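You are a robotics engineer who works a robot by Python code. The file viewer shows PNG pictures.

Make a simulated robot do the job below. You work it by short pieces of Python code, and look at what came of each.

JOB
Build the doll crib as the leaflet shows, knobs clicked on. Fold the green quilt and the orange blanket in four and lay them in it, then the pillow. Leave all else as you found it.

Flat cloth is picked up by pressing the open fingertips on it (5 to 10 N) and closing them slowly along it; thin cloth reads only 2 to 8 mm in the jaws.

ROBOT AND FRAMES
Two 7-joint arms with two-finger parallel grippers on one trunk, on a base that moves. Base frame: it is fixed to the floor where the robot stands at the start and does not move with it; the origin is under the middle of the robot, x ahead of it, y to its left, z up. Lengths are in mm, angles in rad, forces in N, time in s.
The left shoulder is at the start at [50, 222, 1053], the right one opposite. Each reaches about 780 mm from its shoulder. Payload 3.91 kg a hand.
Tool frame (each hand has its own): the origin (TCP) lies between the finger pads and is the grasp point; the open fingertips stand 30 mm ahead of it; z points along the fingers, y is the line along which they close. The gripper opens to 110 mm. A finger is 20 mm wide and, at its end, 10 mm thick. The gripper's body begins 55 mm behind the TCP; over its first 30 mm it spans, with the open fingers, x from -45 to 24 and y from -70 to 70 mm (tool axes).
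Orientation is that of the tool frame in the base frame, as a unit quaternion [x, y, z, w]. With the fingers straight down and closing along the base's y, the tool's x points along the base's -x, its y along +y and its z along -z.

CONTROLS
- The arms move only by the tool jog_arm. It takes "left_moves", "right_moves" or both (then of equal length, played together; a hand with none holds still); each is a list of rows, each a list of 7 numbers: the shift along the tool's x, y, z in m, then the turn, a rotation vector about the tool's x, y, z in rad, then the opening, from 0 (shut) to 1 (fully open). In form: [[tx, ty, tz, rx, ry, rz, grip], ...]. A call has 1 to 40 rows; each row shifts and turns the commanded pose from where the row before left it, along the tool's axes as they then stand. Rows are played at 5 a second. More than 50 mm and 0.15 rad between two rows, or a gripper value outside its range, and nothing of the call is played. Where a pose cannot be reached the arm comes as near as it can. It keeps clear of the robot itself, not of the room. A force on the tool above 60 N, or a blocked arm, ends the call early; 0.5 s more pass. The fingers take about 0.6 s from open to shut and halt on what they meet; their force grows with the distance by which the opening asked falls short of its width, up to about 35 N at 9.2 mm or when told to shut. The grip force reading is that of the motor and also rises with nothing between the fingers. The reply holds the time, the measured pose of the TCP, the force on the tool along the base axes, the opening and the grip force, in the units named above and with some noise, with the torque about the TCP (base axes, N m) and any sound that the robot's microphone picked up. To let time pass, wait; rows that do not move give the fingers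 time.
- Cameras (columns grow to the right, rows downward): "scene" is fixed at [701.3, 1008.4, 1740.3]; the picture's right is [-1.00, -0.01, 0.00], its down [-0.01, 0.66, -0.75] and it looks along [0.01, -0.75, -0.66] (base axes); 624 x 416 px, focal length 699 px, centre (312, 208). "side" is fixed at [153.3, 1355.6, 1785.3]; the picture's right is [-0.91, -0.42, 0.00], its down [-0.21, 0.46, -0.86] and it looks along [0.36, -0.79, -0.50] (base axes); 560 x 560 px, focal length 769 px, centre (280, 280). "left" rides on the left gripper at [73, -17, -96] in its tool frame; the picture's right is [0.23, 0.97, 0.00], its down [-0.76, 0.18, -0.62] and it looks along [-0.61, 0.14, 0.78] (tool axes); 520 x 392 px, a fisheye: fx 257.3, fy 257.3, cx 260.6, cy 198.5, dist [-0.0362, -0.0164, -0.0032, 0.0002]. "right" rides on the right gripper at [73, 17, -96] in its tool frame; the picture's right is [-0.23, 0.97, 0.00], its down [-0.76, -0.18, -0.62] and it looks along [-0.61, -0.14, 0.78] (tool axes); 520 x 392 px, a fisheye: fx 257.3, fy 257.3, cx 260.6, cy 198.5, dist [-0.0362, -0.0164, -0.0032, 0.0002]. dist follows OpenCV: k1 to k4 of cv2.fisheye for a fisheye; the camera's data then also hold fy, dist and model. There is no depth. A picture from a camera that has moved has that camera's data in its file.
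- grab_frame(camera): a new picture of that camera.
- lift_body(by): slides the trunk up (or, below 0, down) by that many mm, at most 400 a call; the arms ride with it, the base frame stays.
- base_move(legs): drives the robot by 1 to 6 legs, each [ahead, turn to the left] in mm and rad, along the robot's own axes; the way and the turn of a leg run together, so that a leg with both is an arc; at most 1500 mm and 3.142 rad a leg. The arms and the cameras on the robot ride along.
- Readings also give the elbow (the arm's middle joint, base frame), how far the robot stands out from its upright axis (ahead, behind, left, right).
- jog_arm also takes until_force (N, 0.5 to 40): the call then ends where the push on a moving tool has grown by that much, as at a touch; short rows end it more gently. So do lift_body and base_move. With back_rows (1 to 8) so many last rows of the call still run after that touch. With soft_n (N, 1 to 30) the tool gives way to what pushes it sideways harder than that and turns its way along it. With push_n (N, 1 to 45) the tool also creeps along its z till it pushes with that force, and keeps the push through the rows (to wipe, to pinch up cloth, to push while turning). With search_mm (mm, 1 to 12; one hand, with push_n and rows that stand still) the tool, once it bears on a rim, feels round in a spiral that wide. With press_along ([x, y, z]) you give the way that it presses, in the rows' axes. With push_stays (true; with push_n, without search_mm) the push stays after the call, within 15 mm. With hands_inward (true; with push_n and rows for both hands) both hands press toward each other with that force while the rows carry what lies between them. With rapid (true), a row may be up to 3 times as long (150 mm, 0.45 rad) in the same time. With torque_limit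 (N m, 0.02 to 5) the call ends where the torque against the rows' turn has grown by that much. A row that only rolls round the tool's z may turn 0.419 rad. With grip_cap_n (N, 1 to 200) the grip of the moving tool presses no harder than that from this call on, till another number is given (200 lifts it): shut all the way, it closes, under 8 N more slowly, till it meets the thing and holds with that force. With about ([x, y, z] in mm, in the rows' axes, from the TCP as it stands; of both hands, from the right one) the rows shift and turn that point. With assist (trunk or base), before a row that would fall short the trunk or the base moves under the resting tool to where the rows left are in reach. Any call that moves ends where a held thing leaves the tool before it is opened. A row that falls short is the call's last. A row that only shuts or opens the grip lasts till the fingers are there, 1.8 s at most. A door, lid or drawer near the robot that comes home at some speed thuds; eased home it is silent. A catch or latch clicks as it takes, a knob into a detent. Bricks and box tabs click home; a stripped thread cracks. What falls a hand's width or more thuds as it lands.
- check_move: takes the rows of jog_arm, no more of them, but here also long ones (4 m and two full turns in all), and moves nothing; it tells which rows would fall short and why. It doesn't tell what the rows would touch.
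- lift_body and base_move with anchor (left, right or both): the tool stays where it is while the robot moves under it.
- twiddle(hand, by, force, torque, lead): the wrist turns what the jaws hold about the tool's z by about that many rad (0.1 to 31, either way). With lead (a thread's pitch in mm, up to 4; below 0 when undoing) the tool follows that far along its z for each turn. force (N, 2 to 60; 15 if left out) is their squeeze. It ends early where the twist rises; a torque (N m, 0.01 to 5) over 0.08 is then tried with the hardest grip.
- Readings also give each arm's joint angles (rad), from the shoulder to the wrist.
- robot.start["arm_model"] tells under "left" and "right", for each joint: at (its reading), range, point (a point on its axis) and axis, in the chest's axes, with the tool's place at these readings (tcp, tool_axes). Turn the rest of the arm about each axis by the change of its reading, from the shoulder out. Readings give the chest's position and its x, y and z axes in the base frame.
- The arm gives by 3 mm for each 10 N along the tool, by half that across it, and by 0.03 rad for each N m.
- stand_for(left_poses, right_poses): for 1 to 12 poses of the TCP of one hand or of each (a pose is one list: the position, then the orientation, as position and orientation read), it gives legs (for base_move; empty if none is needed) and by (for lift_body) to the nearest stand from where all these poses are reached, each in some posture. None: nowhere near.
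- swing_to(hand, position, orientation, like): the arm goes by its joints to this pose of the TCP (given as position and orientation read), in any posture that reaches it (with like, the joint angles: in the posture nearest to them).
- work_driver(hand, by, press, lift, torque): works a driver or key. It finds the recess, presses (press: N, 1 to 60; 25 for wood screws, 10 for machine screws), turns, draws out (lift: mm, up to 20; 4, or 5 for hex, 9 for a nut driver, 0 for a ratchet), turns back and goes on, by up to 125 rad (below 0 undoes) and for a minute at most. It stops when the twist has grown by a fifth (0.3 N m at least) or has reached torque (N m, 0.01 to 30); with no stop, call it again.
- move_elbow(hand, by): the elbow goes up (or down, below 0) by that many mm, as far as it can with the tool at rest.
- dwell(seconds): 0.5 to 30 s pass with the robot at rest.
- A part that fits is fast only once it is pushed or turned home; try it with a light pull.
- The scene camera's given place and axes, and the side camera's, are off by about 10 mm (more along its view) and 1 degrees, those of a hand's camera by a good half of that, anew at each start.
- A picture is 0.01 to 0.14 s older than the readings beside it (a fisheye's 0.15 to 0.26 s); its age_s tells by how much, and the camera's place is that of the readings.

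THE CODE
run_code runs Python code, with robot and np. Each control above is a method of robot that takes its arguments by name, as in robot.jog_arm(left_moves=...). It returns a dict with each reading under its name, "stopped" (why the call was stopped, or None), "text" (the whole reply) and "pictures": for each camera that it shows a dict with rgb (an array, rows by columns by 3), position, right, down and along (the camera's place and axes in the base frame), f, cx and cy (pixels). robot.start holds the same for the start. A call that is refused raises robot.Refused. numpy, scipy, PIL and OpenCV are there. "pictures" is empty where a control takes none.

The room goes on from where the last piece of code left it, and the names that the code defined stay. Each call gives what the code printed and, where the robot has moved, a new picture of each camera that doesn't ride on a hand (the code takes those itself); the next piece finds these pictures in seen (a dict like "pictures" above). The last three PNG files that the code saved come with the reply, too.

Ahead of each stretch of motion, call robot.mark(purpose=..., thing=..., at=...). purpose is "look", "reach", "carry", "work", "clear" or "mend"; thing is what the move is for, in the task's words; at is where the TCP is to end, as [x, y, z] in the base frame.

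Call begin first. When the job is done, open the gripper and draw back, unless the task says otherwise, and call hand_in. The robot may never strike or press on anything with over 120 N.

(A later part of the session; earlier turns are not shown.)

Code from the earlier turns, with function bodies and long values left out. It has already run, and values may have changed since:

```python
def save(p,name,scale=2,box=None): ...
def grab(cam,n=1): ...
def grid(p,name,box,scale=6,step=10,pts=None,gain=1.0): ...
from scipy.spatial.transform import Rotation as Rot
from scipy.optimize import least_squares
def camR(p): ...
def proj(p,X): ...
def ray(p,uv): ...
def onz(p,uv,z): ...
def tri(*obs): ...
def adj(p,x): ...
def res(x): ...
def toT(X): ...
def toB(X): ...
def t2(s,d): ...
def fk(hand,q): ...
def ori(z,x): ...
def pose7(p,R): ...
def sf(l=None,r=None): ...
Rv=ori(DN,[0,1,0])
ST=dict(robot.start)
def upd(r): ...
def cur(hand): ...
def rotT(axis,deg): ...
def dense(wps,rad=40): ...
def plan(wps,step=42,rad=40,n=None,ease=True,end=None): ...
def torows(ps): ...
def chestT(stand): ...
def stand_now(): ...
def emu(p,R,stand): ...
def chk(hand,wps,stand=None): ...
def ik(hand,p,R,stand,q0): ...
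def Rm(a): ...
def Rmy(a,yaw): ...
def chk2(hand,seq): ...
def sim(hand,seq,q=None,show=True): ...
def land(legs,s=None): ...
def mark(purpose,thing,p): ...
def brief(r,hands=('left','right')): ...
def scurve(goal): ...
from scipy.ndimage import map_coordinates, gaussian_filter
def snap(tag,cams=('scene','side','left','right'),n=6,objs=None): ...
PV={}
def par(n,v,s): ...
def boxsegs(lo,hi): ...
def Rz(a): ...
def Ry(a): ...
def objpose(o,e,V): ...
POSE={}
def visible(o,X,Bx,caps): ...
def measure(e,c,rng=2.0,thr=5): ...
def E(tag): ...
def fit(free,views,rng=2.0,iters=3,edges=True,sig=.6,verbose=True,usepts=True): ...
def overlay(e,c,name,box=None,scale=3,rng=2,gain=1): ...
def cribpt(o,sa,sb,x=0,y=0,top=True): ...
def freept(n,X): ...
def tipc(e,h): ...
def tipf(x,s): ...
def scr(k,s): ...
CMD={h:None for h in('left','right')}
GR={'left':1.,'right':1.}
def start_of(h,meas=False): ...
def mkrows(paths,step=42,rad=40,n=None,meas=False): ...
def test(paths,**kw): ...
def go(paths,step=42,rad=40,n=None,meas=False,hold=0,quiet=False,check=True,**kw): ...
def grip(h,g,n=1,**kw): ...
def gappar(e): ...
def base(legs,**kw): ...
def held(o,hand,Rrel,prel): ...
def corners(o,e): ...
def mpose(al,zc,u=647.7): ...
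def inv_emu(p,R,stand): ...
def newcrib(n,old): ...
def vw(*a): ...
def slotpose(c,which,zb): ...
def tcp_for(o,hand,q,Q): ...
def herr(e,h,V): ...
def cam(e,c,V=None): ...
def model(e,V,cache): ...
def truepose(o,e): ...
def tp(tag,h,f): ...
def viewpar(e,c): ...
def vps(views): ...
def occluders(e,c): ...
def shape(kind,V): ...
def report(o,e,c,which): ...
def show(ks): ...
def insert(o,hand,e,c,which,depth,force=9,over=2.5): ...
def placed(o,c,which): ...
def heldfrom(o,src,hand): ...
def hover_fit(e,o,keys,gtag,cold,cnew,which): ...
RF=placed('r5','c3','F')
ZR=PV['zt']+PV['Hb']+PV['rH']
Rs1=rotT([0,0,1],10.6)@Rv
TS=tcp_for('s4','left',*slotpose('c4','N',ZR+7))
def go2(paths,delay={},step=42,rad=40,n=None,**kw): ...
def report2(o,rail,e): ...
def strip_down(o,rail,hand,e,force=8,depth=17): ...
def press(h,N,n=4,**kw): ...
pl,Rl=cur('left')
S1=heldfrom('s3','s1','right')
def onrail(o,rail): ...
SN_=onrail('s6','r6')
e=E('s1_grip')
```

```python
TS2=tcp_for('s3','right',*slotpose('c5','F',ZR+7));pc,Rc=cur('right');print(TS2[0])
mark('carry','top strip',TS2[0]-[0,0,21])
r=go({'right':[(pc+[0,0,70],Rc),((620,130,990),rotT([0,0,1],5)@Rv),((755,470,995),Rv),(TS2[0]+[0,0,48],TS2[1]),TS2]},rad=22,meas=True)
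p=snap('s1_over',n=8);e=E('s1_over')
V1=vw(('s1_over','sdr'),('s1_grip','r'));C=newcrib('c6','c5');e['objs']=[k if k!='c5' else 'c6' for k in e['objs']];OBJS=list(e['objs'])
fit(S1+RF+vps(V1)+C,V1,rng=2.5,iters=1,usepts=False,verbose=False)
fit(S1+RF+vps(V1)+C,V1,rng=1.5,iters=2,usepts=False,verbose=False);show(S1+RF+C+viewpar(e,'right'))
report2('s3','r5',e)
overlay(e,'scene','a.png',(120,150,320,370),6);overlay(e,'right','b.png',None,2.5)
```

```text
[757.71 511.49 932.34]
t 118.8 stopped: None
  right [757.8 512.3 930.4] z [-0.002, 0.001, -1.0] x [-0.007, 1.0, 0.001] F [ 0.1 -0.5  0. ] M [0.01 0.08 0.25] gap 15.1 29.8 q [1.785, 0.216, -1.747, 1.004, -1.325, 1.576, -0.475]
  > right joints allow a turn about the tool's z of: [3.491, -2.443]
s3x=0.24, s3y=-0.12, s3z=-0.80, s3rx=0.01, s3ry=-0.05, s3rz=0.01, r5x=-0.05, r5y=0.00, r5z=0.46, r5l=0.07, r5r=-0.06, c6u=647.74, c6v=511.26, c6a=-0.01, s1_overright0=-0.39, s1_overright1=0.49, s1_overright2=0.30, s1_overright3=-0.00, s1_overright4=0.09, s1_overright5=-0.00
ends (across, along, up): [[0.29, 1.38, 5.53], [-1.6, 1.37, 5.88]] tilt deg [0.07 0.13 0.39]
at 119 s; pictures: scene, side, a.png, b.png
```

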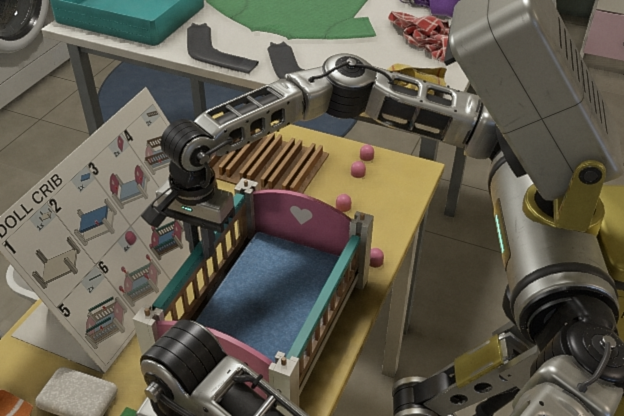

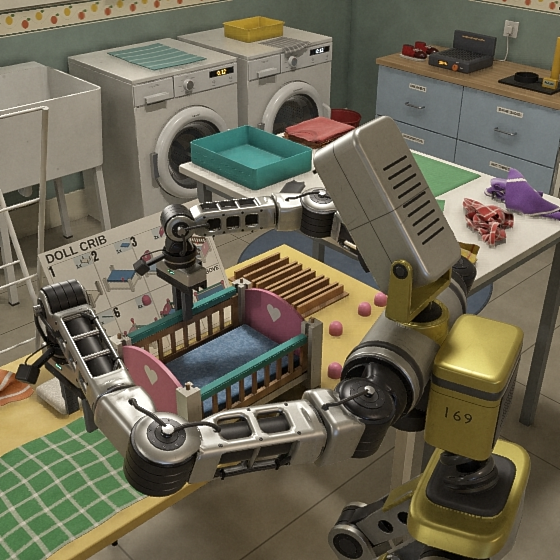

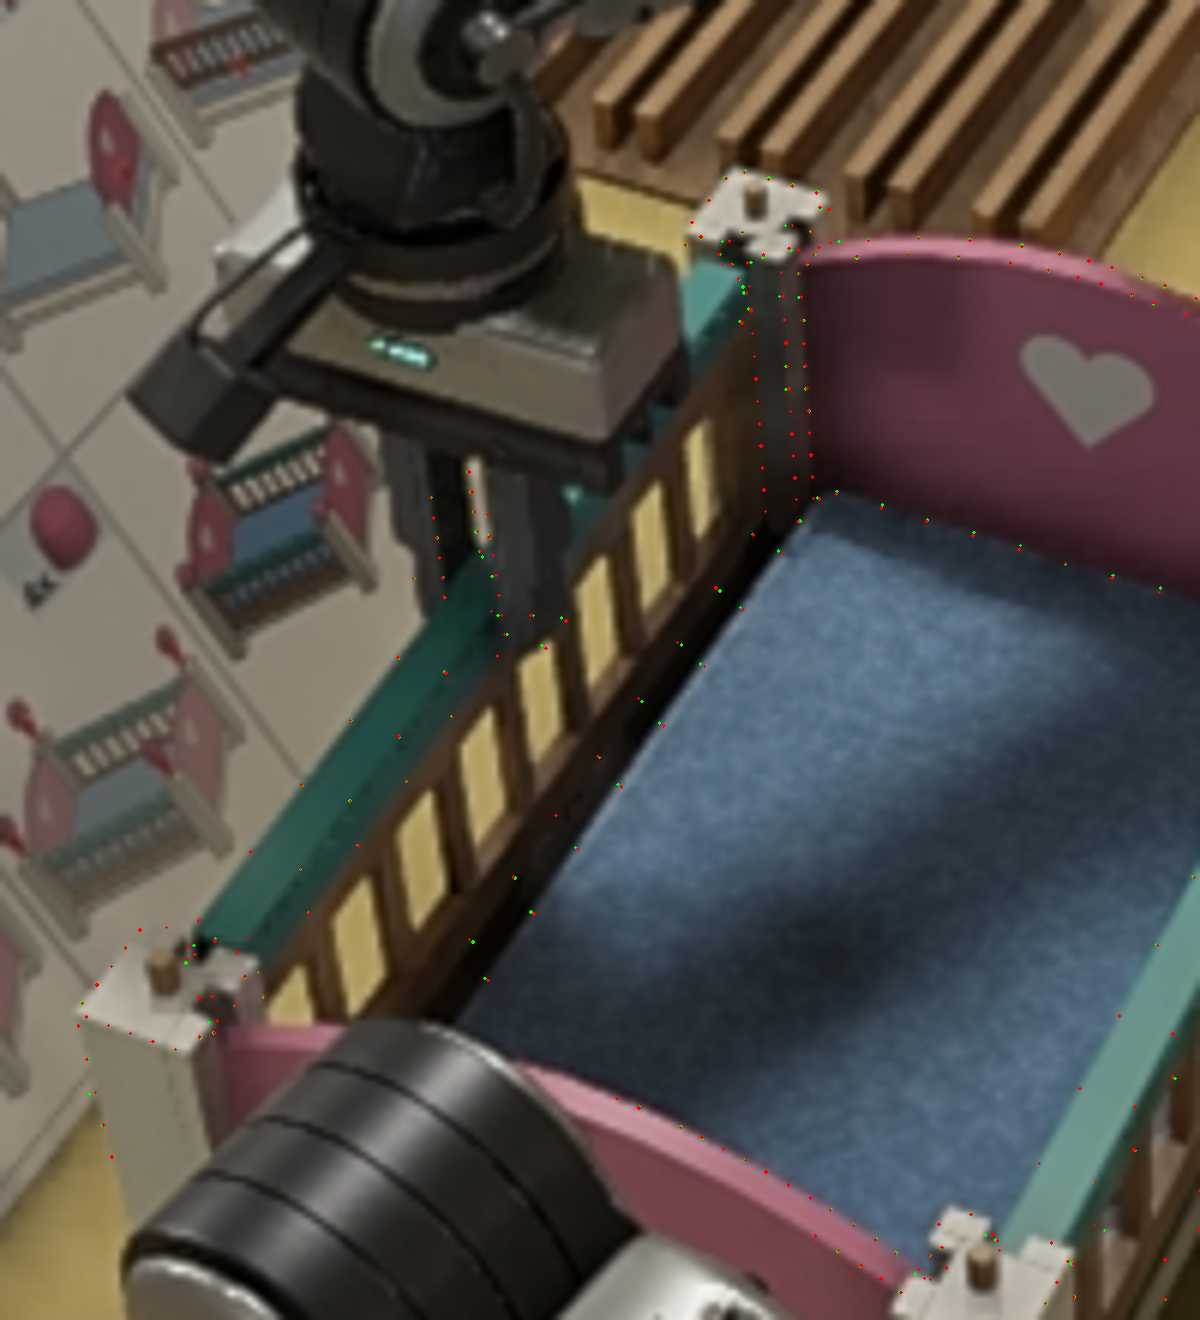

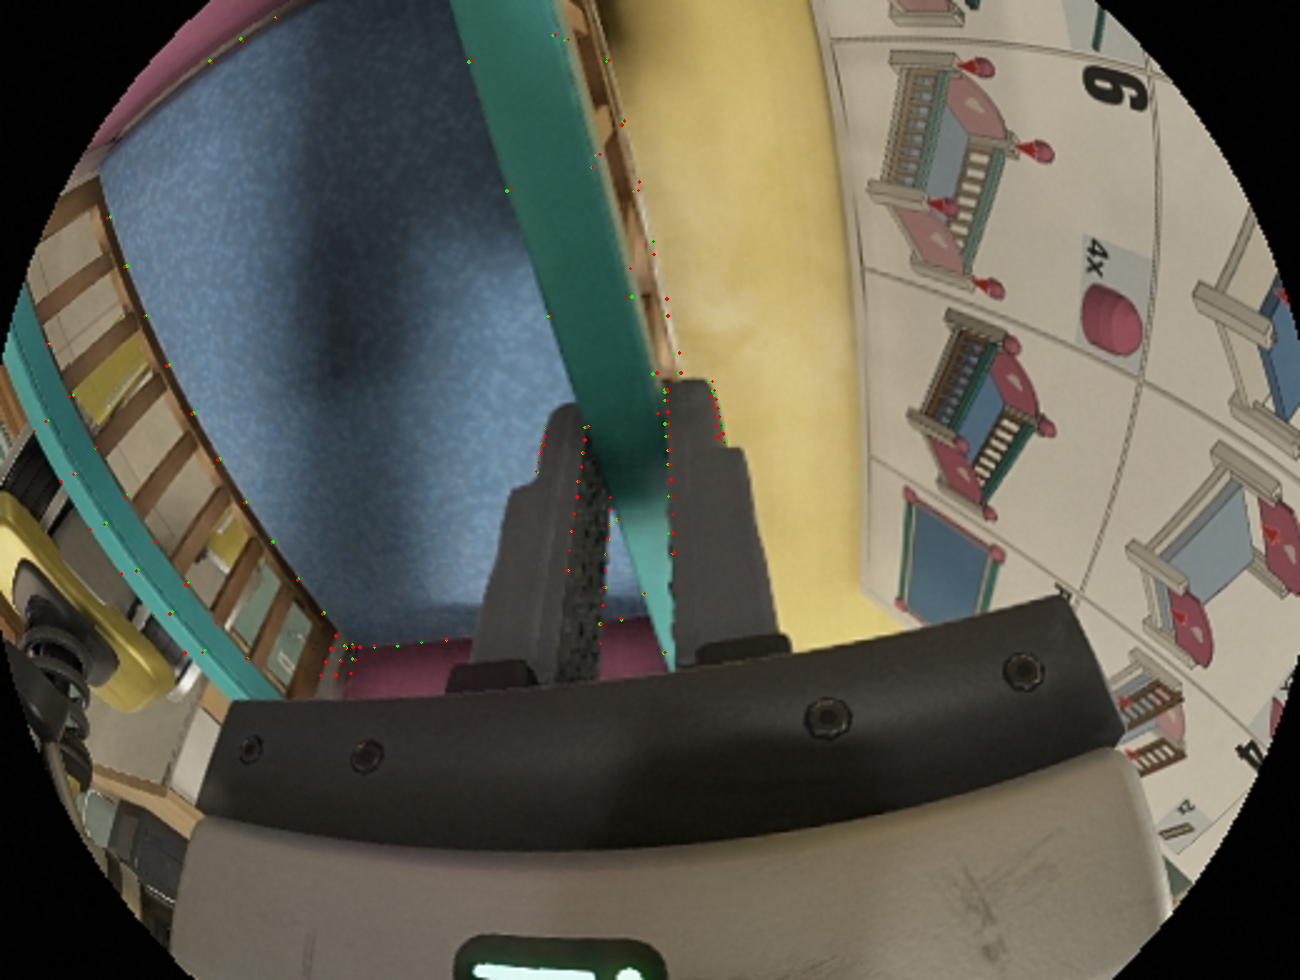

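```python
mark('work','top strip',TS2[0]-[0,0,21])
r,bS=strip_down('s3','r5','right',e,force=10,depth=18)
# knobs: fit a capped cylinder to their outlines
def pinkmask(rgb):
    a=rgb.astype(float);return (a[...,0]-a[...,1])/(a.sum(2)+1)
def knob_outline(C,c,rad,H,dome,n=36,ax=np.array([0,0,1.])):
    "outline points and normals of a knob whose base centre is c"
    e1=np.cross(ax,[1,0,0.]);e1/=np.linalg.norm(e1);e2=np.cross(ax,e1)
    th=np.linspace(0,2*np.pi,72,endpoint=False);ring=np.cos(th)[:,None]*e1+np.sin(th)[:,None]*e2
    X=[c+rad*ring,c+rad*ring+ax*(H-dome)/2]+[c+rad*np.cos(a)*ring+ax*(H-dome+dome*np.sin(a)) for a in np.linspace(0,np.pi/2,14)]
    return proj(C,np.concatenate(X))
def support(uv,dirs): return (uv@dirs.T).max(0)
DIRS=np.stack([np.cos(np.linspace(0,2*np.pi,32,endpoint=False)),np.sin(np.linspace(0,2*np.pi,32,endpoint=False))],1)
def knob_meas(C,c,rad,H,dome,rng=3,ax=np.array([0,0,1.])):
    uv=knob_outline(C,c,rad,H,dome,ax=ax);k=(uv@DIRS.T).argmax(0);P_=uv[k];m=pinkmask(C['rgb']);ss=np.arange(-rng-1,rng+1.01,.25)
    Q=P_[:,None,:]+ss[None,:,None]*DIRS[:,None,:];pr=map_coordinates(m,[Q[...,1],Q[...,0]],order=1,mode='nearest')
    g=pr[:,:-4]-pr[:,4:];j=g.argmax(1);ok=(g.max(1)>.03)&(j>0)&(j<g.shape[1]-1)&(pr[:,0]>.11)&(pr[:,-1]<.1)
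    w=np.clip(g-.6*g.max(1,keepdims=True),0,None);off=(w*ss[2:-2]).sum(1)/(w.sum(1)+1e-9)
    return (P_*DIRS).sum(1)+off,ok
KV={'K1':[('start','scene'),('start','side'),('start','right'),('h1_pre','right'),('h2_over','right'),('r2_pre','right')],
    'K2':[('start','scene'),('start','side'),('start','right'),('h1_pre','right'),('h2_over','right'),('r2_pre','right'),('s2_over','right'),('r1_pre','right')],
    'K3':[('start','scene'),('start','side'),('h1_pre','right'),('h2_over','right'),('r2_pre','right'),('s2_over','right'),('r1_pre','right')],
    'K4':[('start','scene'),('start','side'),('start','right'),('start','left'),('h1_pre','right')]}
x=np.r_[14.5,32,13,np.array([[PV['P'+k+'u'],PV['P'+k+'v']] for k in KV]).ravel()]
for it in range(3):
    M=[]
    for i,k in enumerate(KV):
        for t,c in KV[k]:
            C=cam(E(t),c);M.append((i,C,*knob_meas(C,np.r_[x[3+2*i:5+2*i],PV['zt']],*x[:3],rng=4 if it==0 else 2)))
    f=lambda x:np.concatenate([(support(knob_outline(C,np.r_[x[3+2*i:5+2*i],PV['zt']],*x[:3]),DIRS)-s_)[ok] for i,C,s_,ok in M])
    so=least_squares(f,x,loss='soft_l1',f_scale=.4);x=so.x
print(x,np.std(so.fun),len(so.fun));KD=x[:3];KP={k:x[3+2*i:5+2*i] for i,k in enumerate(KV)}
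e=E('s2_over');C=cam(e,'right');uv=knob_outline(C,np.r_[KP['K3'],PV['zt']],*KD);grid(e['pics']['right'],'a.png',(320,15,410,105),10,10,uv[(uv@DIRS.T).argmax(0)])
```

```text
t 121.7 stopped: stopped in row 11 (right hand): the force on the tool changed by as much as was asked; the commanded pose now lies on the row's line, as far along as the tool got
  right [758.  511.3 912. ] z [-0.002, 0.001, -1.0] x [0.002, 1.0, 0.001] F [-0.2  0.5  1.2] M [-0.02  0.02  0.12] gap 15.1 29.8 q [1.756, 0.225, -1.756, 1.019, -1.34, 1.545, -0.461]
  > right joints allow a turn about the tool's z of: [3.491, -2.443]
  > stopped in row 11 (right hand): the force on the tool changed by as much as was asked; the commanded pose now lies on the row's line, as far along as the tool got
depth over the rail 12.698848905817385
[ 15.34  30.58  12.95 648.   -13.53 645.68  50.16 636.12 164.91 525.36 287.07] 0.4244950185775128 750
at 122 s; pictures: scene, side, a.png
```

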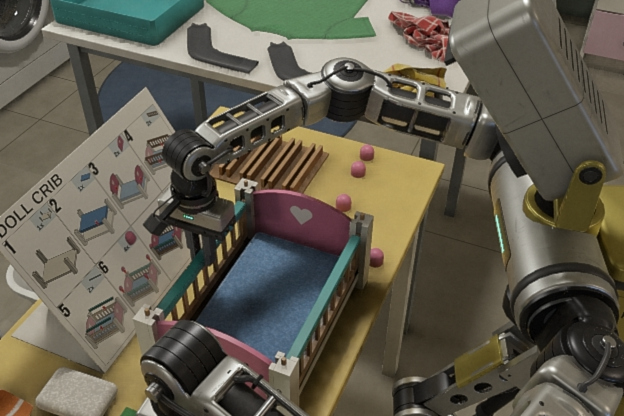

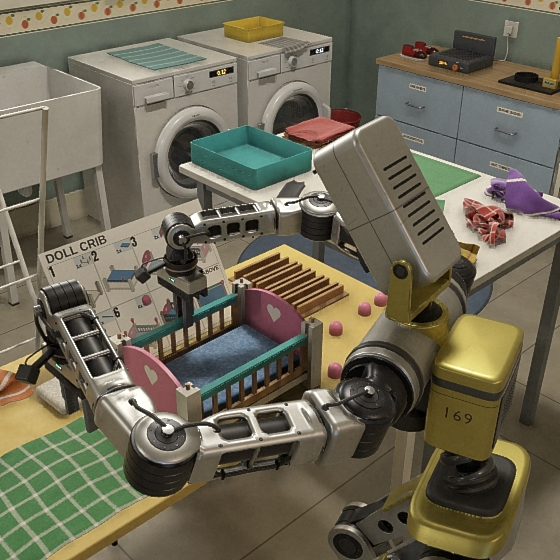

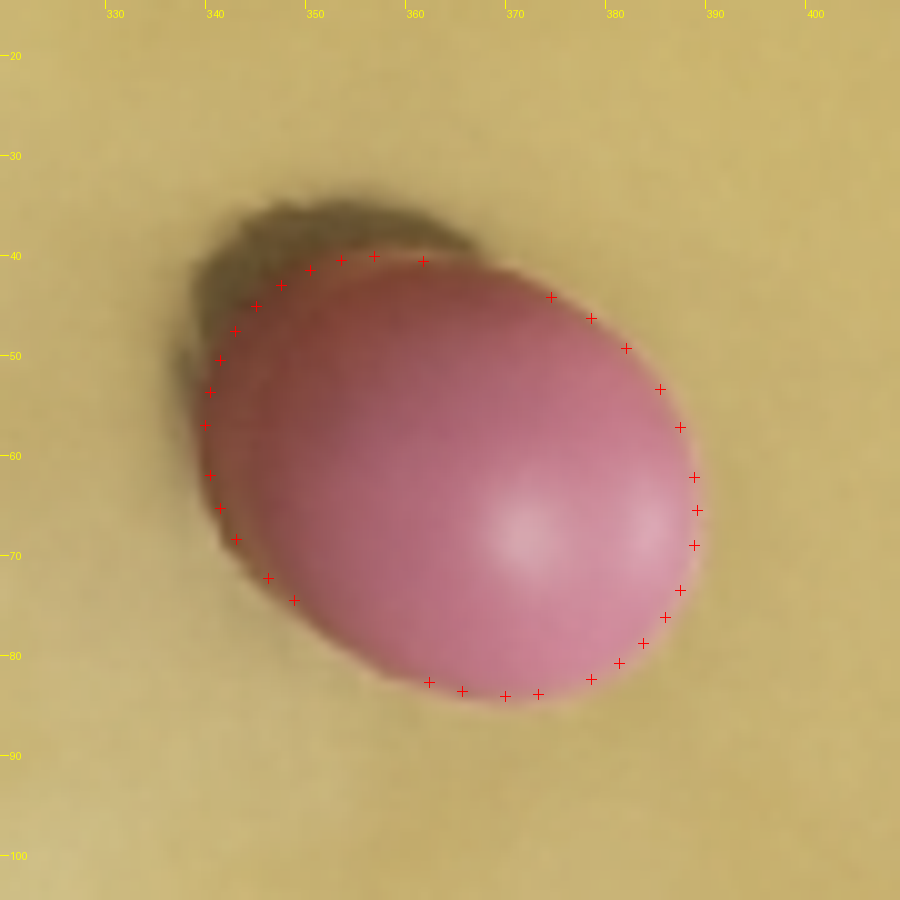

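```python
mark('clear','top strip',cur('right')[0]+[0,0,75])
grip('right',.30)
pc,Rc=cur('right');ZT=PV['zt']
mark('reach','knob',(*KP['K3'],ZT+32.5))
r=go({'right':[(pc+[0,0,80],Rc),((660,230,990),Rv,.45),((*KP['K3'],940),Rv,.45),((*KP['K3'],835),Rv,.45)]},rad=25,meas=True)
SF_=onrail('s5','r5')
OBJS=['table','c6','mC','h5','h6','r5','r6','s6','s5']
p=snap('k3_pre');e=E('k3_pre');fit(SF_+vps(vw(('k3_pre','r'))),vw(('k3_pre','sdr')),rng=2,iters=2,usepts=False)
def knob_fit(C,c0,rng=3,z=True):
    "centre of a standing knob from one picture"
    c=np.array(c0,float)
    for it in range(3):
        s_,ok=knob_meas(C,c,*KD,rng=rng if it==0 else 2)
        so=least_squares(lambda x:(support(knob_outline(C,np.r_[x,c[2]],*KD),DIRS)-s_)[ok],c[:2],loss='soft_l1',f_scale=.4);c[:2]=so.x
    return c,ok.sum(),np.std(so.fun)
def cam0(e,c):
    "hand camera with the hand where it is told to be"
    e2=dict(e);e2['tag']='none';return cam(e2,c)
print(knob_fit(cam0(e,'right'),np.r_[KP['K3'],ZT]),KP['K3'])
overlay(e,'scene','a.png',(120,120,420,416),4);overlay(e,'right','b.png',None,2.5)
```

```text
t 122.2 stopped: None
  right [758.2 511.2 911.9] z [-0.002, 0.001, -1.0] x [0.002, 1.0, 0.001] F [-0.3  0.3  0.2] M [0.01 0.01 0.14] gap 33.1 0.2 q [1.756, 0.225, -1.756, 1.019, -1.34, 1.545, -0.461]
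  > right joints allow a turn about the tool's z of: [3.491, -2.443]
t 125.6 stopped: None
  right [636.3 164.4 834. ] z [0.004, 0.002, -1.0] x [0.003, 1.0, 0.002] F [ 0.2 -0.3 -0.5] M [0.   0.02 0.1 ] gap 48.2 0.2 q [1.726, 1.52, -1.843, 2.133, -1.628, 1.464, -0.621]
  > right joints allow a turn about the tool's z of: [3.491, -2.269]
cost 68.9 n 854
s5x=0.63(0.49), s5y=-0.60(1.36), s5z=1.22(0.62), s5r=0.05(0.18), k3_preright0=0.01(0.31), k3_preright1=0.09(0.42), k3_preright2=0.54(0.39), k3_preright3=-0.02(0.08), k3_preright4=0.01(0.07), k3_preright5=-0.01(0.08), k3_pregl=-0.45(0.78), k3_pregr=-0.01(0.14)
(array([636.08, 165.72, 758.  ]), np.int64(17), np.float64(0.16719568459244746)) [636.12 164.91]
at 126 s; pictures: scene, side, a.png, b.png
```

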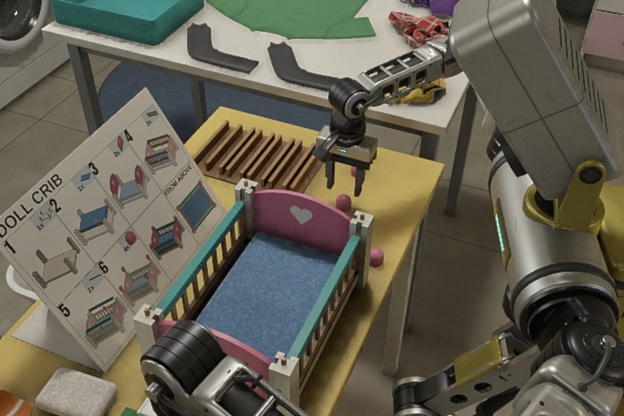

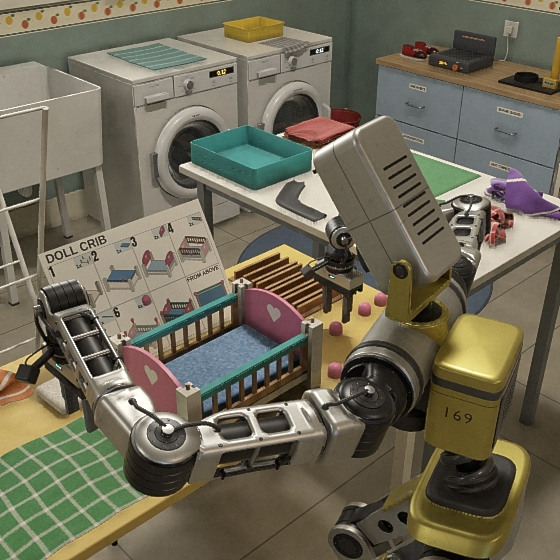

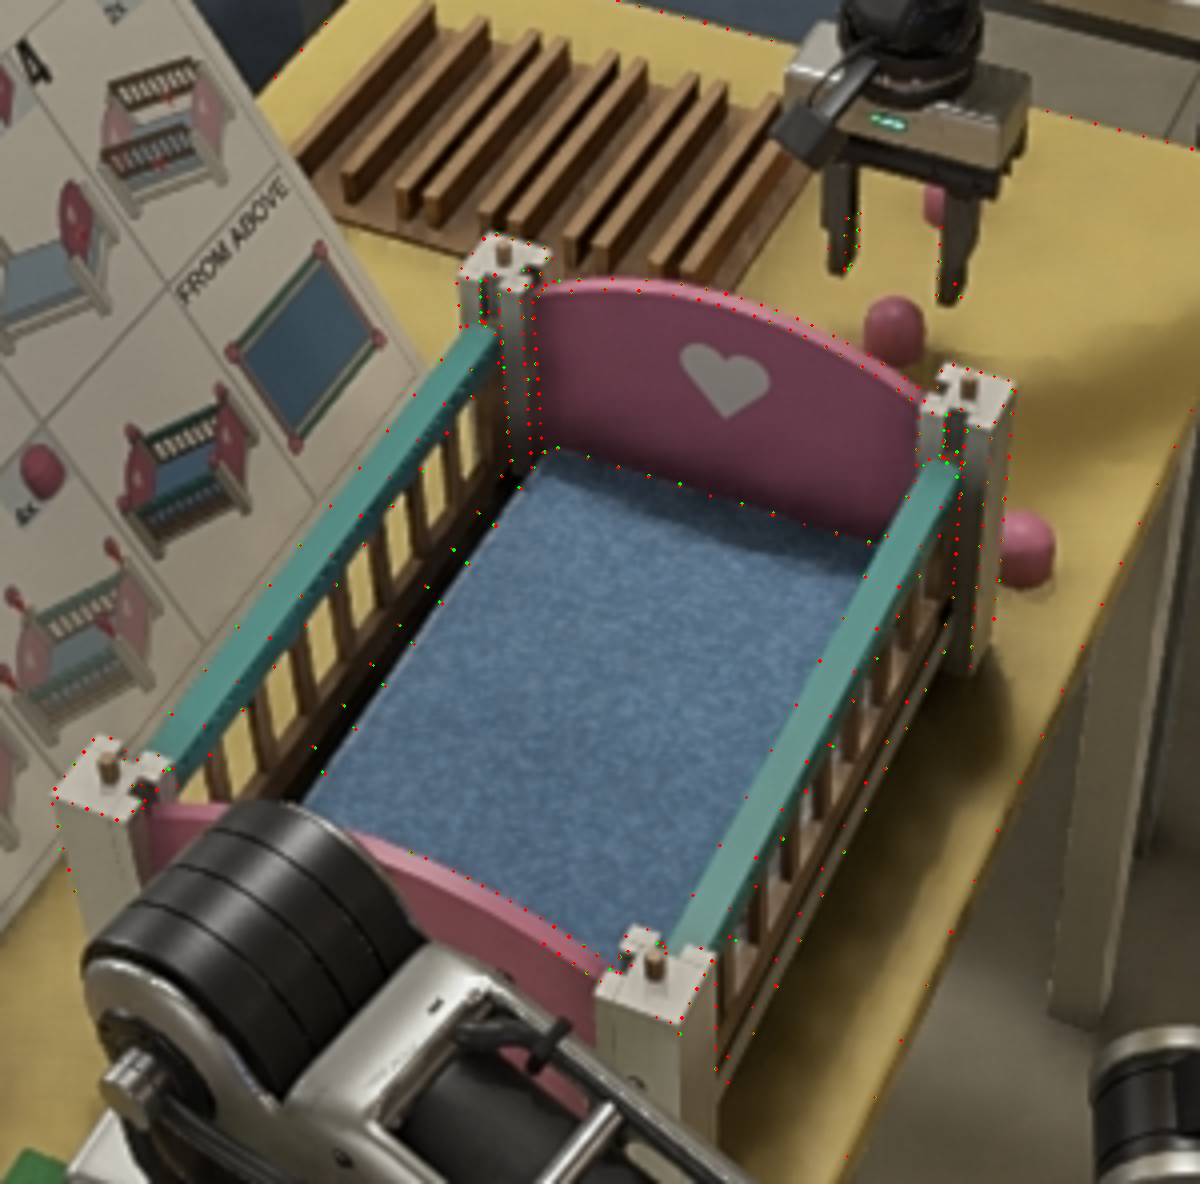

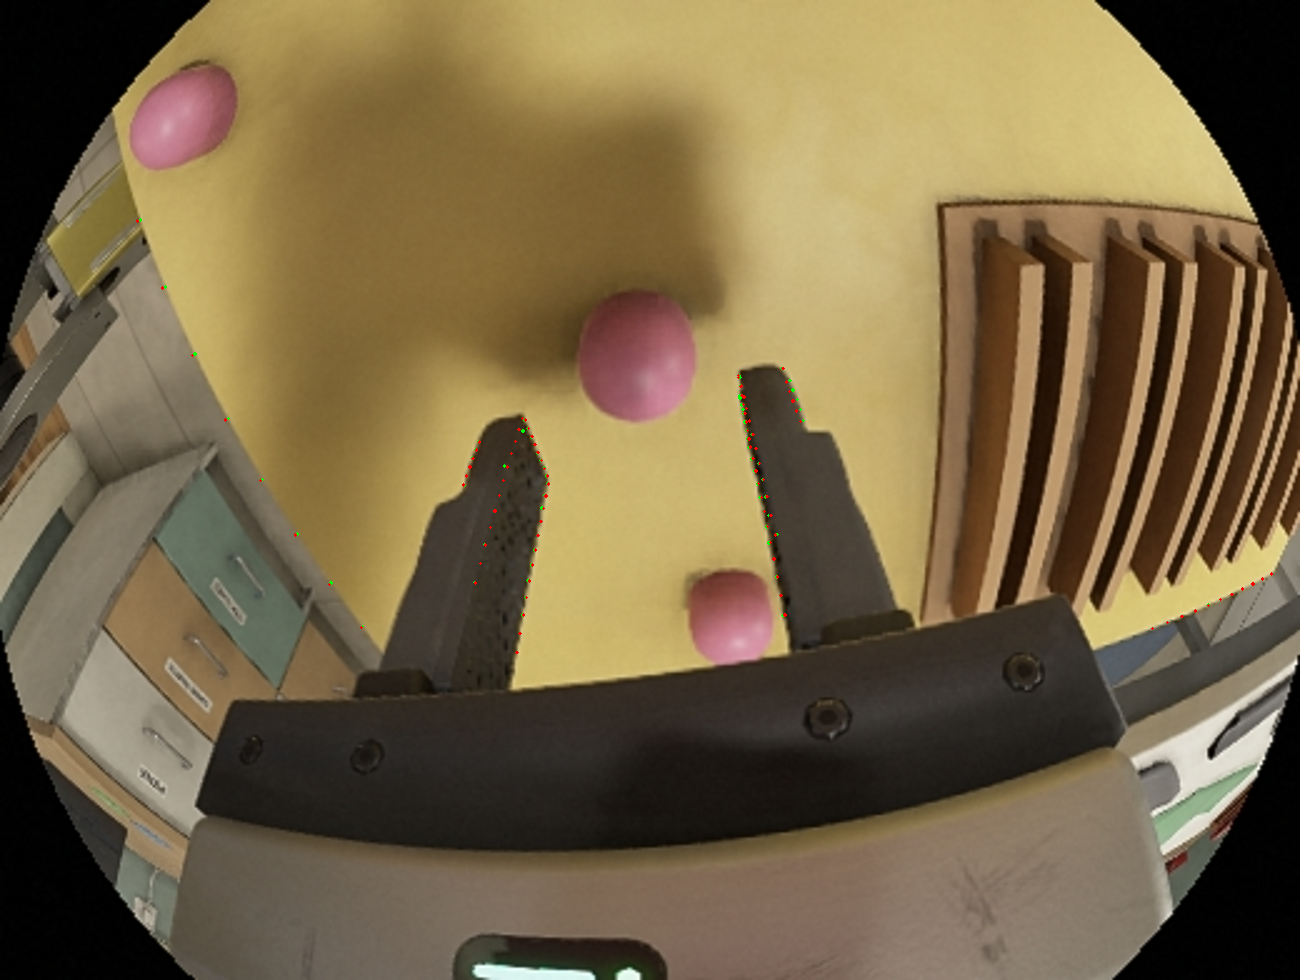

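```python
def pegpos(c,sa,sb): return np.array([PV[c+'u'],PV[c+'v'],PV['zt']+PV['Hp']])+Rz(PV[c+'a'])@[sa*110,sb*160,0]
def knob_in_hand(e,k0,ax0):
    "refine the knob's base centre (tool axes) from the hand camera"
    p,R=e['right'];C=cam0(e,'right');k=np.array(k0,float)
    for it in range(3):
        s_,ok=knob_meas(C,p+R@k,*KD,rng=4 if it==0 else 2.5,ax=R@ax0)
        uv=knob_outline(C,p+R@k,*KD,ax=R@ax0);P_=uv[(uv@DIRS.T).argmax(0)];ok&=np.abs(DIRS@[.19,.98])>.75
        so=least_squares(lambda x:np.r_[(support(knob_outline(C,p+R@(k+x*np.cross([0,1,0],ax0)),*KD,ax=R@ax0),DIRS)-s_)[ok],x*.01],[0.],loss='soft_l1',f_scale=.4);k=k+so.x[0]*np.cross([0,1,0],ax0)
    return k,ok.sum(),P_
def pick_knob(tag,xy,R,z):
    r=go({'right':[((*xy,z),R,.42)]},step=20,meas=True,quiet=True)
    r=grip('right',0,1,grip_cap_n=200)
    p,Rm_=cur('right');k=Rm_.T@(np.r_[KP[tag],ZT]-p);k[1]=0;ax=Rm_.T@[0,0,1.];ax[1]=0;ax/=np.linalg.norm(ax)
    return k,ax
kk,ax=pick_knob('K3',(636.1,165.3),Rv,790.3);print(kk,ax)
assert 27<ST['right_finger_gap']<34
pg=pegpos('c6',1,-1);pc,Rc=cur('right');TK=pg+[0,0,14]-Rv@kk
mark('carry','knob',TK-[0,0,14])
r=go({'right':[(pc+[0,0,80],Rc),((690,220,990),Rv),(TK+[-8,-15,28],Rv),(TK,Rv)]},rad=22,meas=True)
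p=snap('kA_over',n=8);e=E('kA_over')
def knob_hover(e,kk,ax,cold,cnew,sa,sb,views='sdr'):
    V1=vw((e['tag'],views));C=newcrib(cnew,cold);e['objs']=[k if k!=cold else cnew for k in e['objs']];OBJS[:]=e['objs']
    fit(vps(V1)+C,V1,rng=2,iters=2,usepts=False,verbose=False);show(C+viewpar(e,'right'))
    k2,n,P_=knob_in_hand(e,kk,ax);d,Q=herr(e,'right',PV);p,R=e['right'];pg=pegpos(cnew,sa,sb)
    print('knob in hand: model',kk,'seen',k2,n);off=p+d+Q@R@((kk+k2)/2)-pg;print('knob - peg',off)
    return off,P_
off,P_=knob_hover(e,kk,ax,'c6','c7',1,-1)
overlay(e,'right','a.png',None,2.5);grid(e['pics']['right'],'b.png',(215,110,335,250),8,10,P_);overlay(e,'side','c.png',(200,220,290,320),10)
```

```text
t 127.4 stopped: None
  right [636.1 165.3 790.8] z [-0.003, -0.001, -1.0] x [-0.004, 1.0, -0.001] F [-0.9 -0.2 -0.9] M [ 0.03 -0.11  0.07] gap 31.2 34.5 q [1.625, 1.487, -1.897, 2.101, -1.705, 1.337, -0.613]
  > right joints allow a turn about the tool's z of: [3.491, -2.269]
[-0.41  0.   32.8 ] [-0.  0. -1.]
t 130.1 stopped: None
  right [758.  352.4 966. ] z [-0.003, -0.001, -1.0] x [-0.002, 1.0, -0.001] F [-0.4 -0.5  1.1] M [-0.01 -0.12  0.13] gap 31.0 35.6 q [1.894, 0.714, -1.73, 1.428, -1.337, 1.66, -0.538]
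  > right joints allow a turn about the tool's z of: [3.665, -2.443]
c7u=647.72, c7v=511.21, c7a=-0.04, kA_overright0=-0.25, kA_overright1=1.02, kA_overright2=0.67, kA_overright3=0.02, kA_overright4=0.07, kA_overright5=0.04
knob in hand: model [-0.41  0.   32.8 ] seen [-0.1  0.  32.8] 12
knob - peg [-0.03  2.01 14.26]
at 130 s; pictures: scene, side, a.png, b.png, c.png
```

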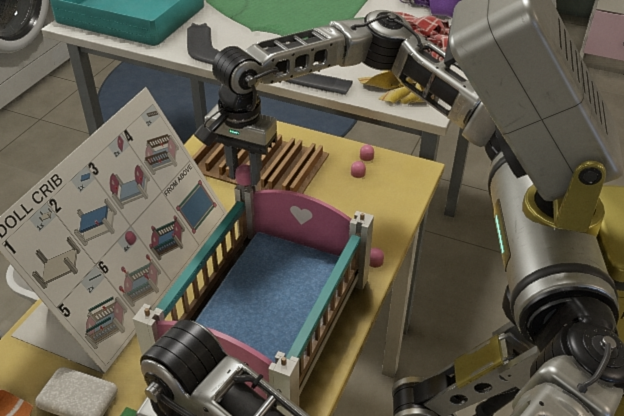

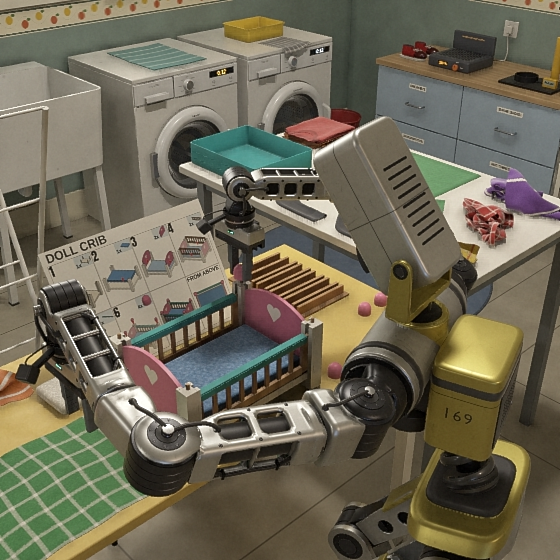

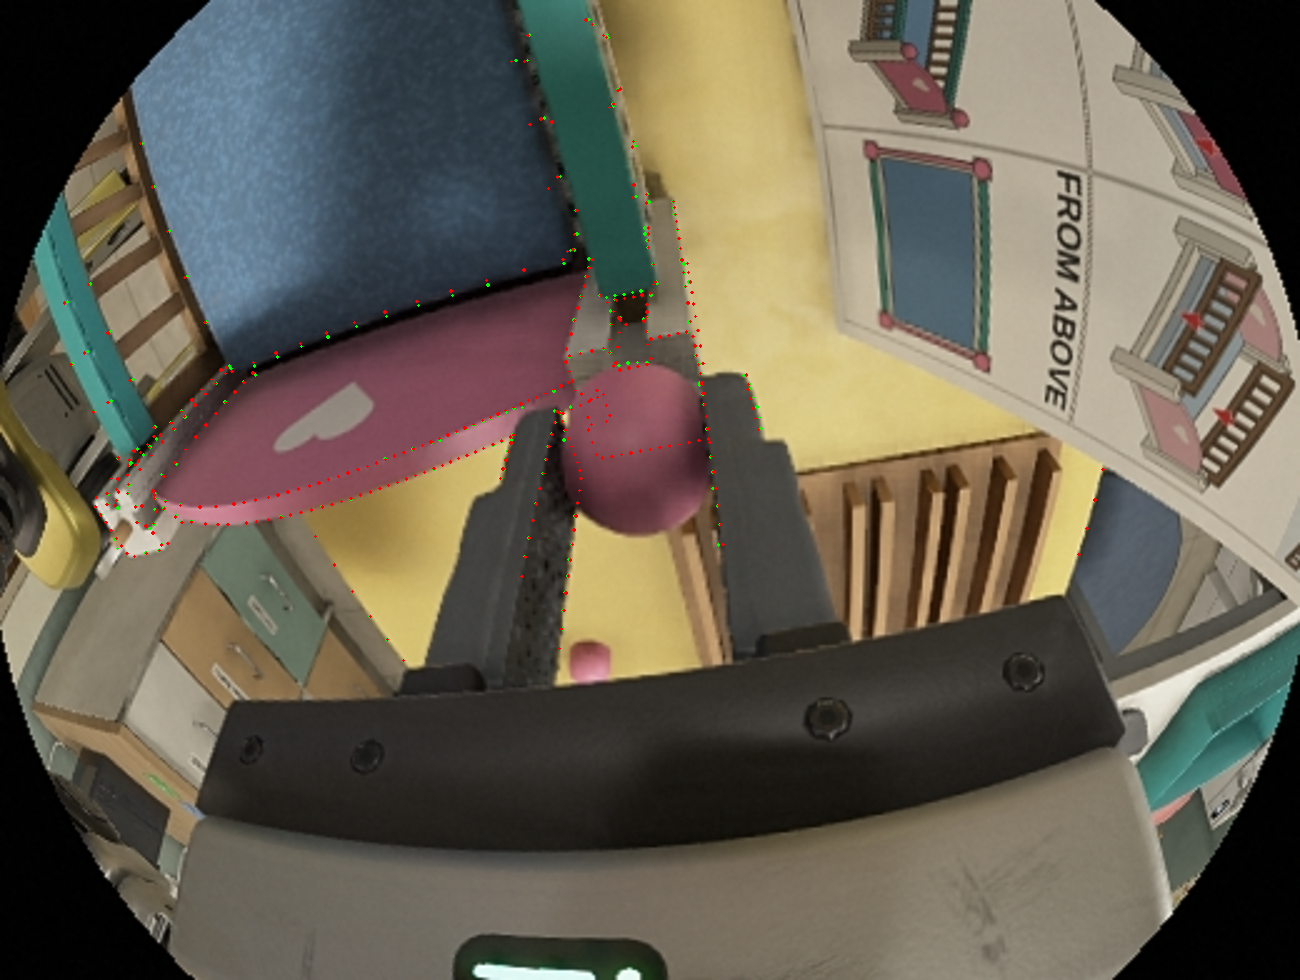

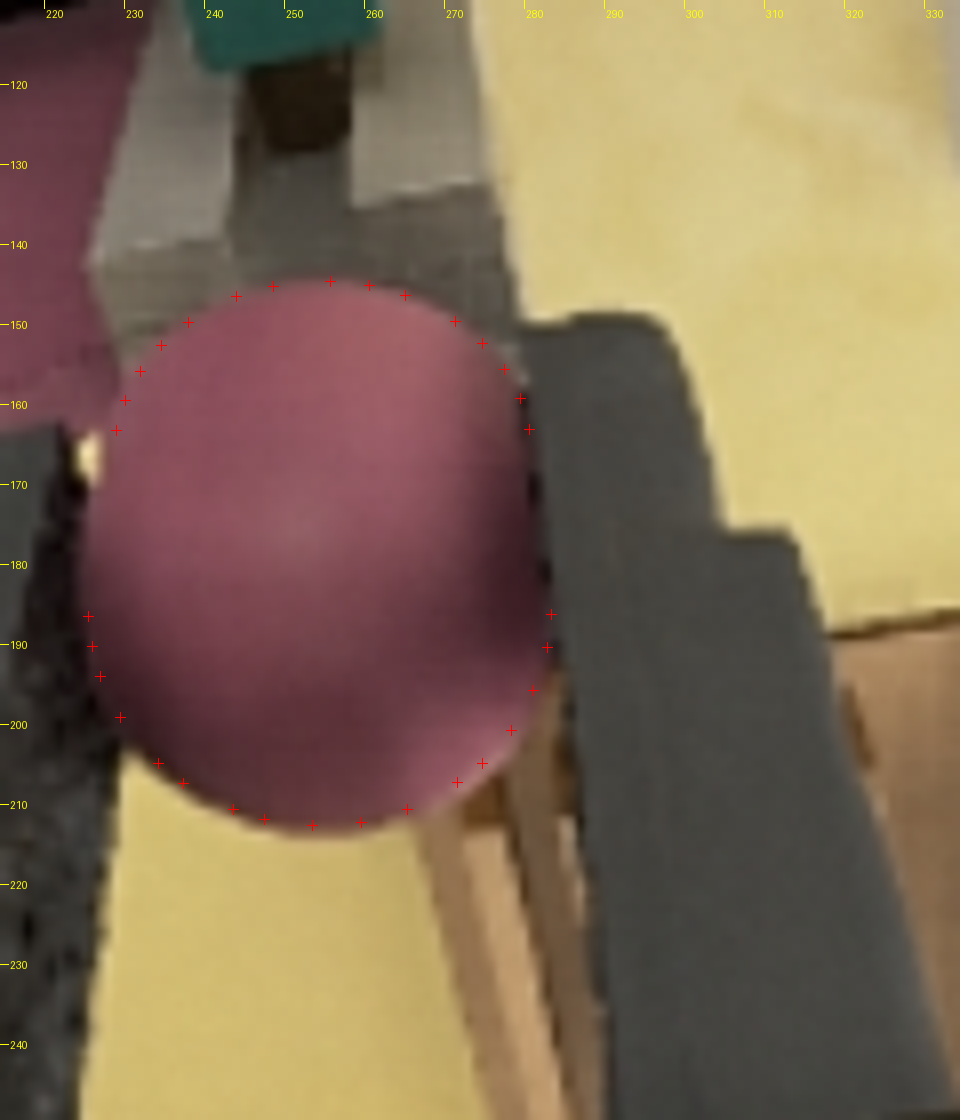

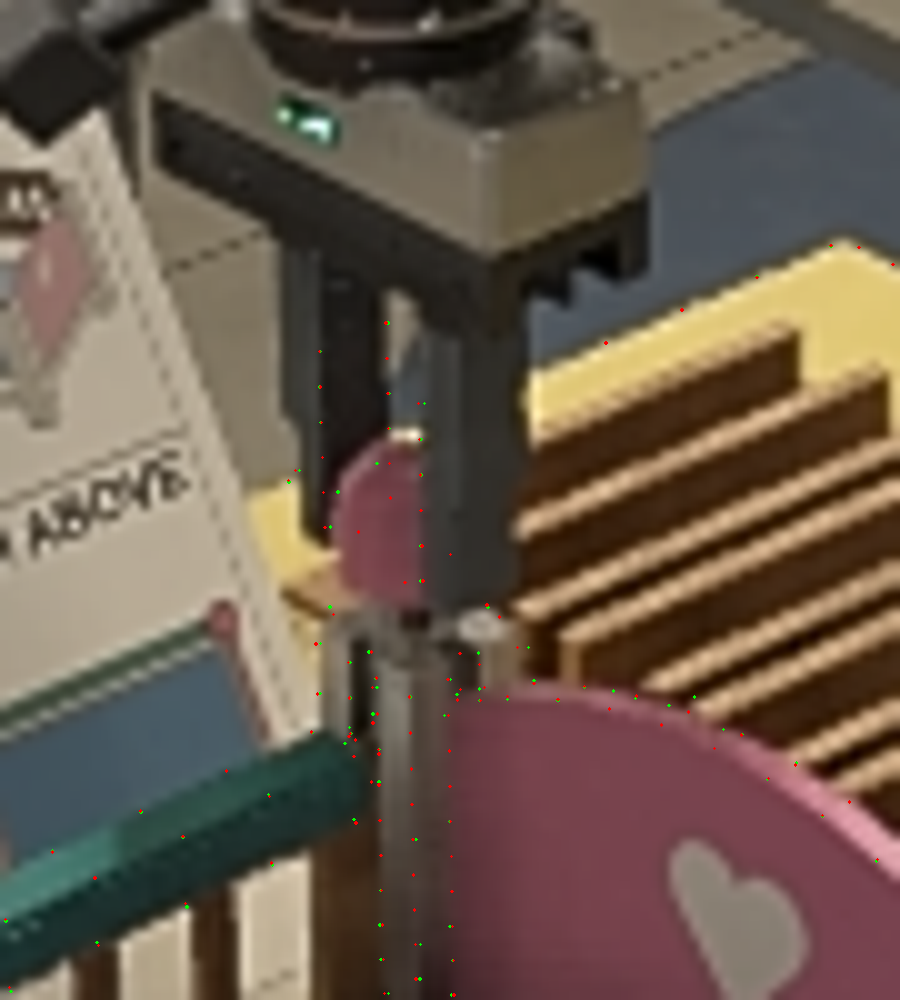

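```python
def knob_down(off,force=7):
    pc,Rc=cur('right');b=pc-off   # TCP with the knob's base on the post
    r=go({'right':[(b+[0,0,12],Rc),(b+[0,0,-2],Rc)]},step=2.5,rad=1,meas=True,until_force=force,hold=1)
    print('knob base over the post',cur('right')[0]-b);return b
mark('work','knob',TK-[0,0,14])
bK=knob_down(off-[0,.3,0])
```

```text
t 132.0 stopped: None
  right [757.8 350.7 952. ] z [-0.003, -0.001, -1.0] x [-0.002, 1.0, -0.001] F [-0.7 -0.2  3.7] M [-0.15 -0.13  0.32] gap 31.0 35.0 q [1.869, 0.728, -1.737, 1.447, -1.354, 1.634, -0.532]
  > right joints allow a turn about the tool's z of: [3.665, -2.443]
knob base over the post [-0.21  0.02  0.26]
at 132 s; pictures: scene, side
```

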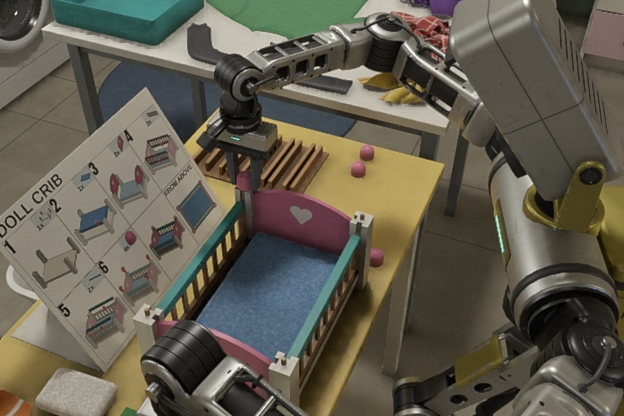

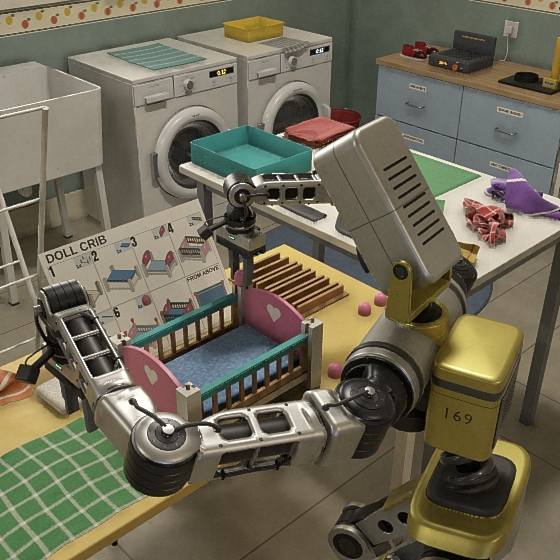

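```python
r=press('right',30,4);print(r['text'])
```

```text
t 133.1 stopped: None
  right [757.8 351.  950. ] z [0.006, 0.006, -1.0] x [-0.002, 1.0, 0.006] F [ 1.9 -1.3 28.3] M [-0.23  0.22  0.31] gap 31.2 34.8 q [1.861, 0.731, -1.733, 1.452, -1.363, 1.621, -0.532]
  > right joints allow a turn about the tool's z of: [3.491, -2.443]
  > heard: snap
sank 2.0
clock: 133.1
left_position: [828.4, 612.7, 1000.4]
left_orientation: [0.83, 0.558, -0.003, -0.001]
left_wrist_force: [0.7, -0.7, 2.3]
left_mean force: [0.55, -0.63, 2.24]
left_moment: [0.21, 0.02, 0.15]
left_finger_gap: 50.2
left_finger_force: 0.0
left_joint angles: [1.84, 0.983, -1.51, 1.482, 1.703, -1.873, -1.379]
left_elbow: [590.0, 745.0, 1103.0]
right_position: [834.2, 39.4, 950.0]
right_orientation: [0.829, 0.559, 0.004, 0.001]
right_wrist_force: [1.3, -1.9, 28.3]
right_mean force: [0.06, -1.27, 18.87]
right_moment: [-0.13, 0.29, 0.31]
right_finger_gap: 31.2
right_finger_force: 34.8
right_joint angles: [1.861, 0.731, -1.733, 1.452, -1.363, 1.621, -0.532]
right_elbow: [595.0, -121.0, 1118.0]
right joints allow a turn about the tool's z of: [3.491, -2.443]
trunk travel left (down, up): [-297.0, 186.0]
robot x, y, heading: [344.0, 303.8, -0.053]
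stands out: [570.0, 290.0, 520.0, 470.0]
chest position: [339.4, 300.0, 1053.8]
chest axes: [[0.9986, -0.0537, 0.0022], [0.0537, 0.9986, -0.0009], [-0.0021, 0.001, 1.0]]
heard: snap
at 133 s; pictures: scene, side
```

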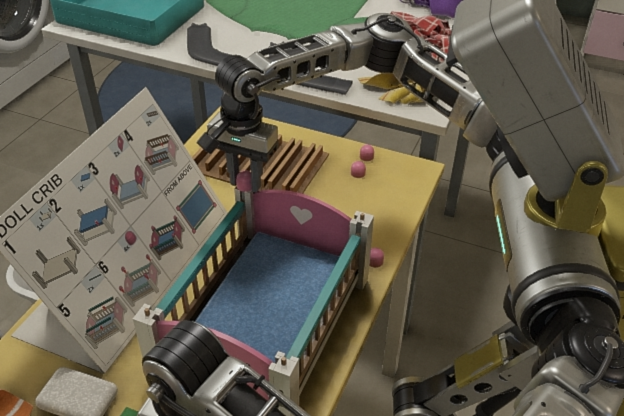

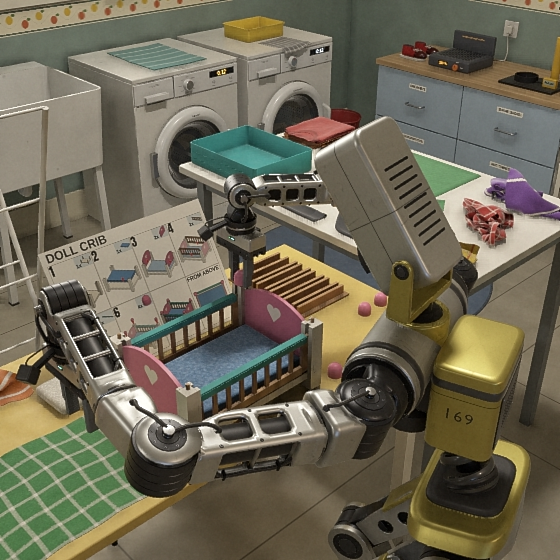

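```python
def shift(h,d,n=2,hold=0,g=None,**kw):
    "shift the commanded pose by d (table axes)"
    p,R=cur(h);g=GR[h] if g is None else g
    rows=[[*map(float,R.T@np.array(d,float)/n/1000),0,0,0,g]]*n+[[0,0,0,0,0,0,g]]*hold
    r=upd(robot.jog_arm(**{h+'_moves':rows},**kw));GR[h]=g;CMD[h]=None;brief(r,[h])
    if h+'_mean force' in r: print('  mean',toT(r[h+'_mean force']))
    return r
r=shift('right',[0,0,13.5],3,3)
```

```text
t 134.4 stopped: None
  right [757.9 351.1 950. ] z [0.002, 0.003, -1.0] x [-0.004, 1.0, 0.003] F [1.2 1.6 5.3] M [ 0.09 -0.11  0.17] gap 31.0 34.5 q [1.862, 0.731, -1.73, 1.454, -1.361, 1.628, -0.531]
  > right joints allow a turn about the tool's z of: [3.491, -2.443]
  mean [1.11 1.38 5.35]
at 134 s; pictures: scene, side
```

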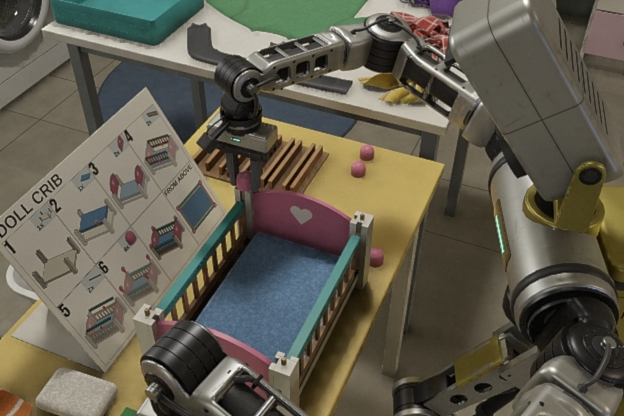

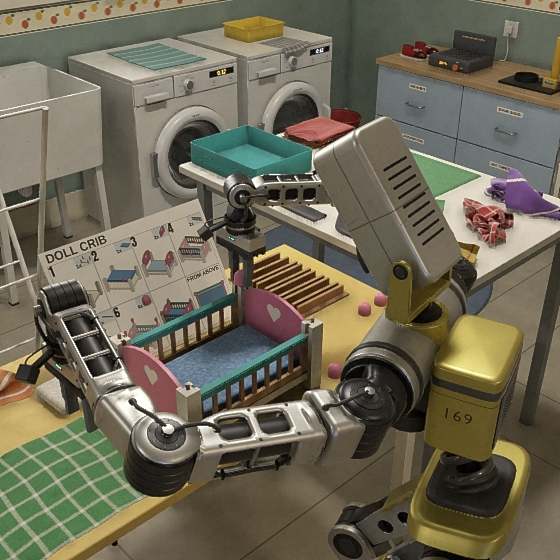

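```python
r=shift('right',[0,0,6],2,2)
```

```text
t 135.3 stopped: None
  right [757.9 351.1 950. ] z [0.001, 0.002, -1.0] x [-0.004, 1.0, 0.002] F [ 0.9  3.  -5.3] M [ 0.16 -0.21  0.17] gap 31.0 35.2 q [1.862, 0.731, -1.73, 1.454, -1.36, 1.632, -0.531]
  > right joints allow a turn about the tool's z of: [3.491, -2.443]
  mean [ 0.98  2.97 -5.23]
at 135 s; pictures: scene, side
```

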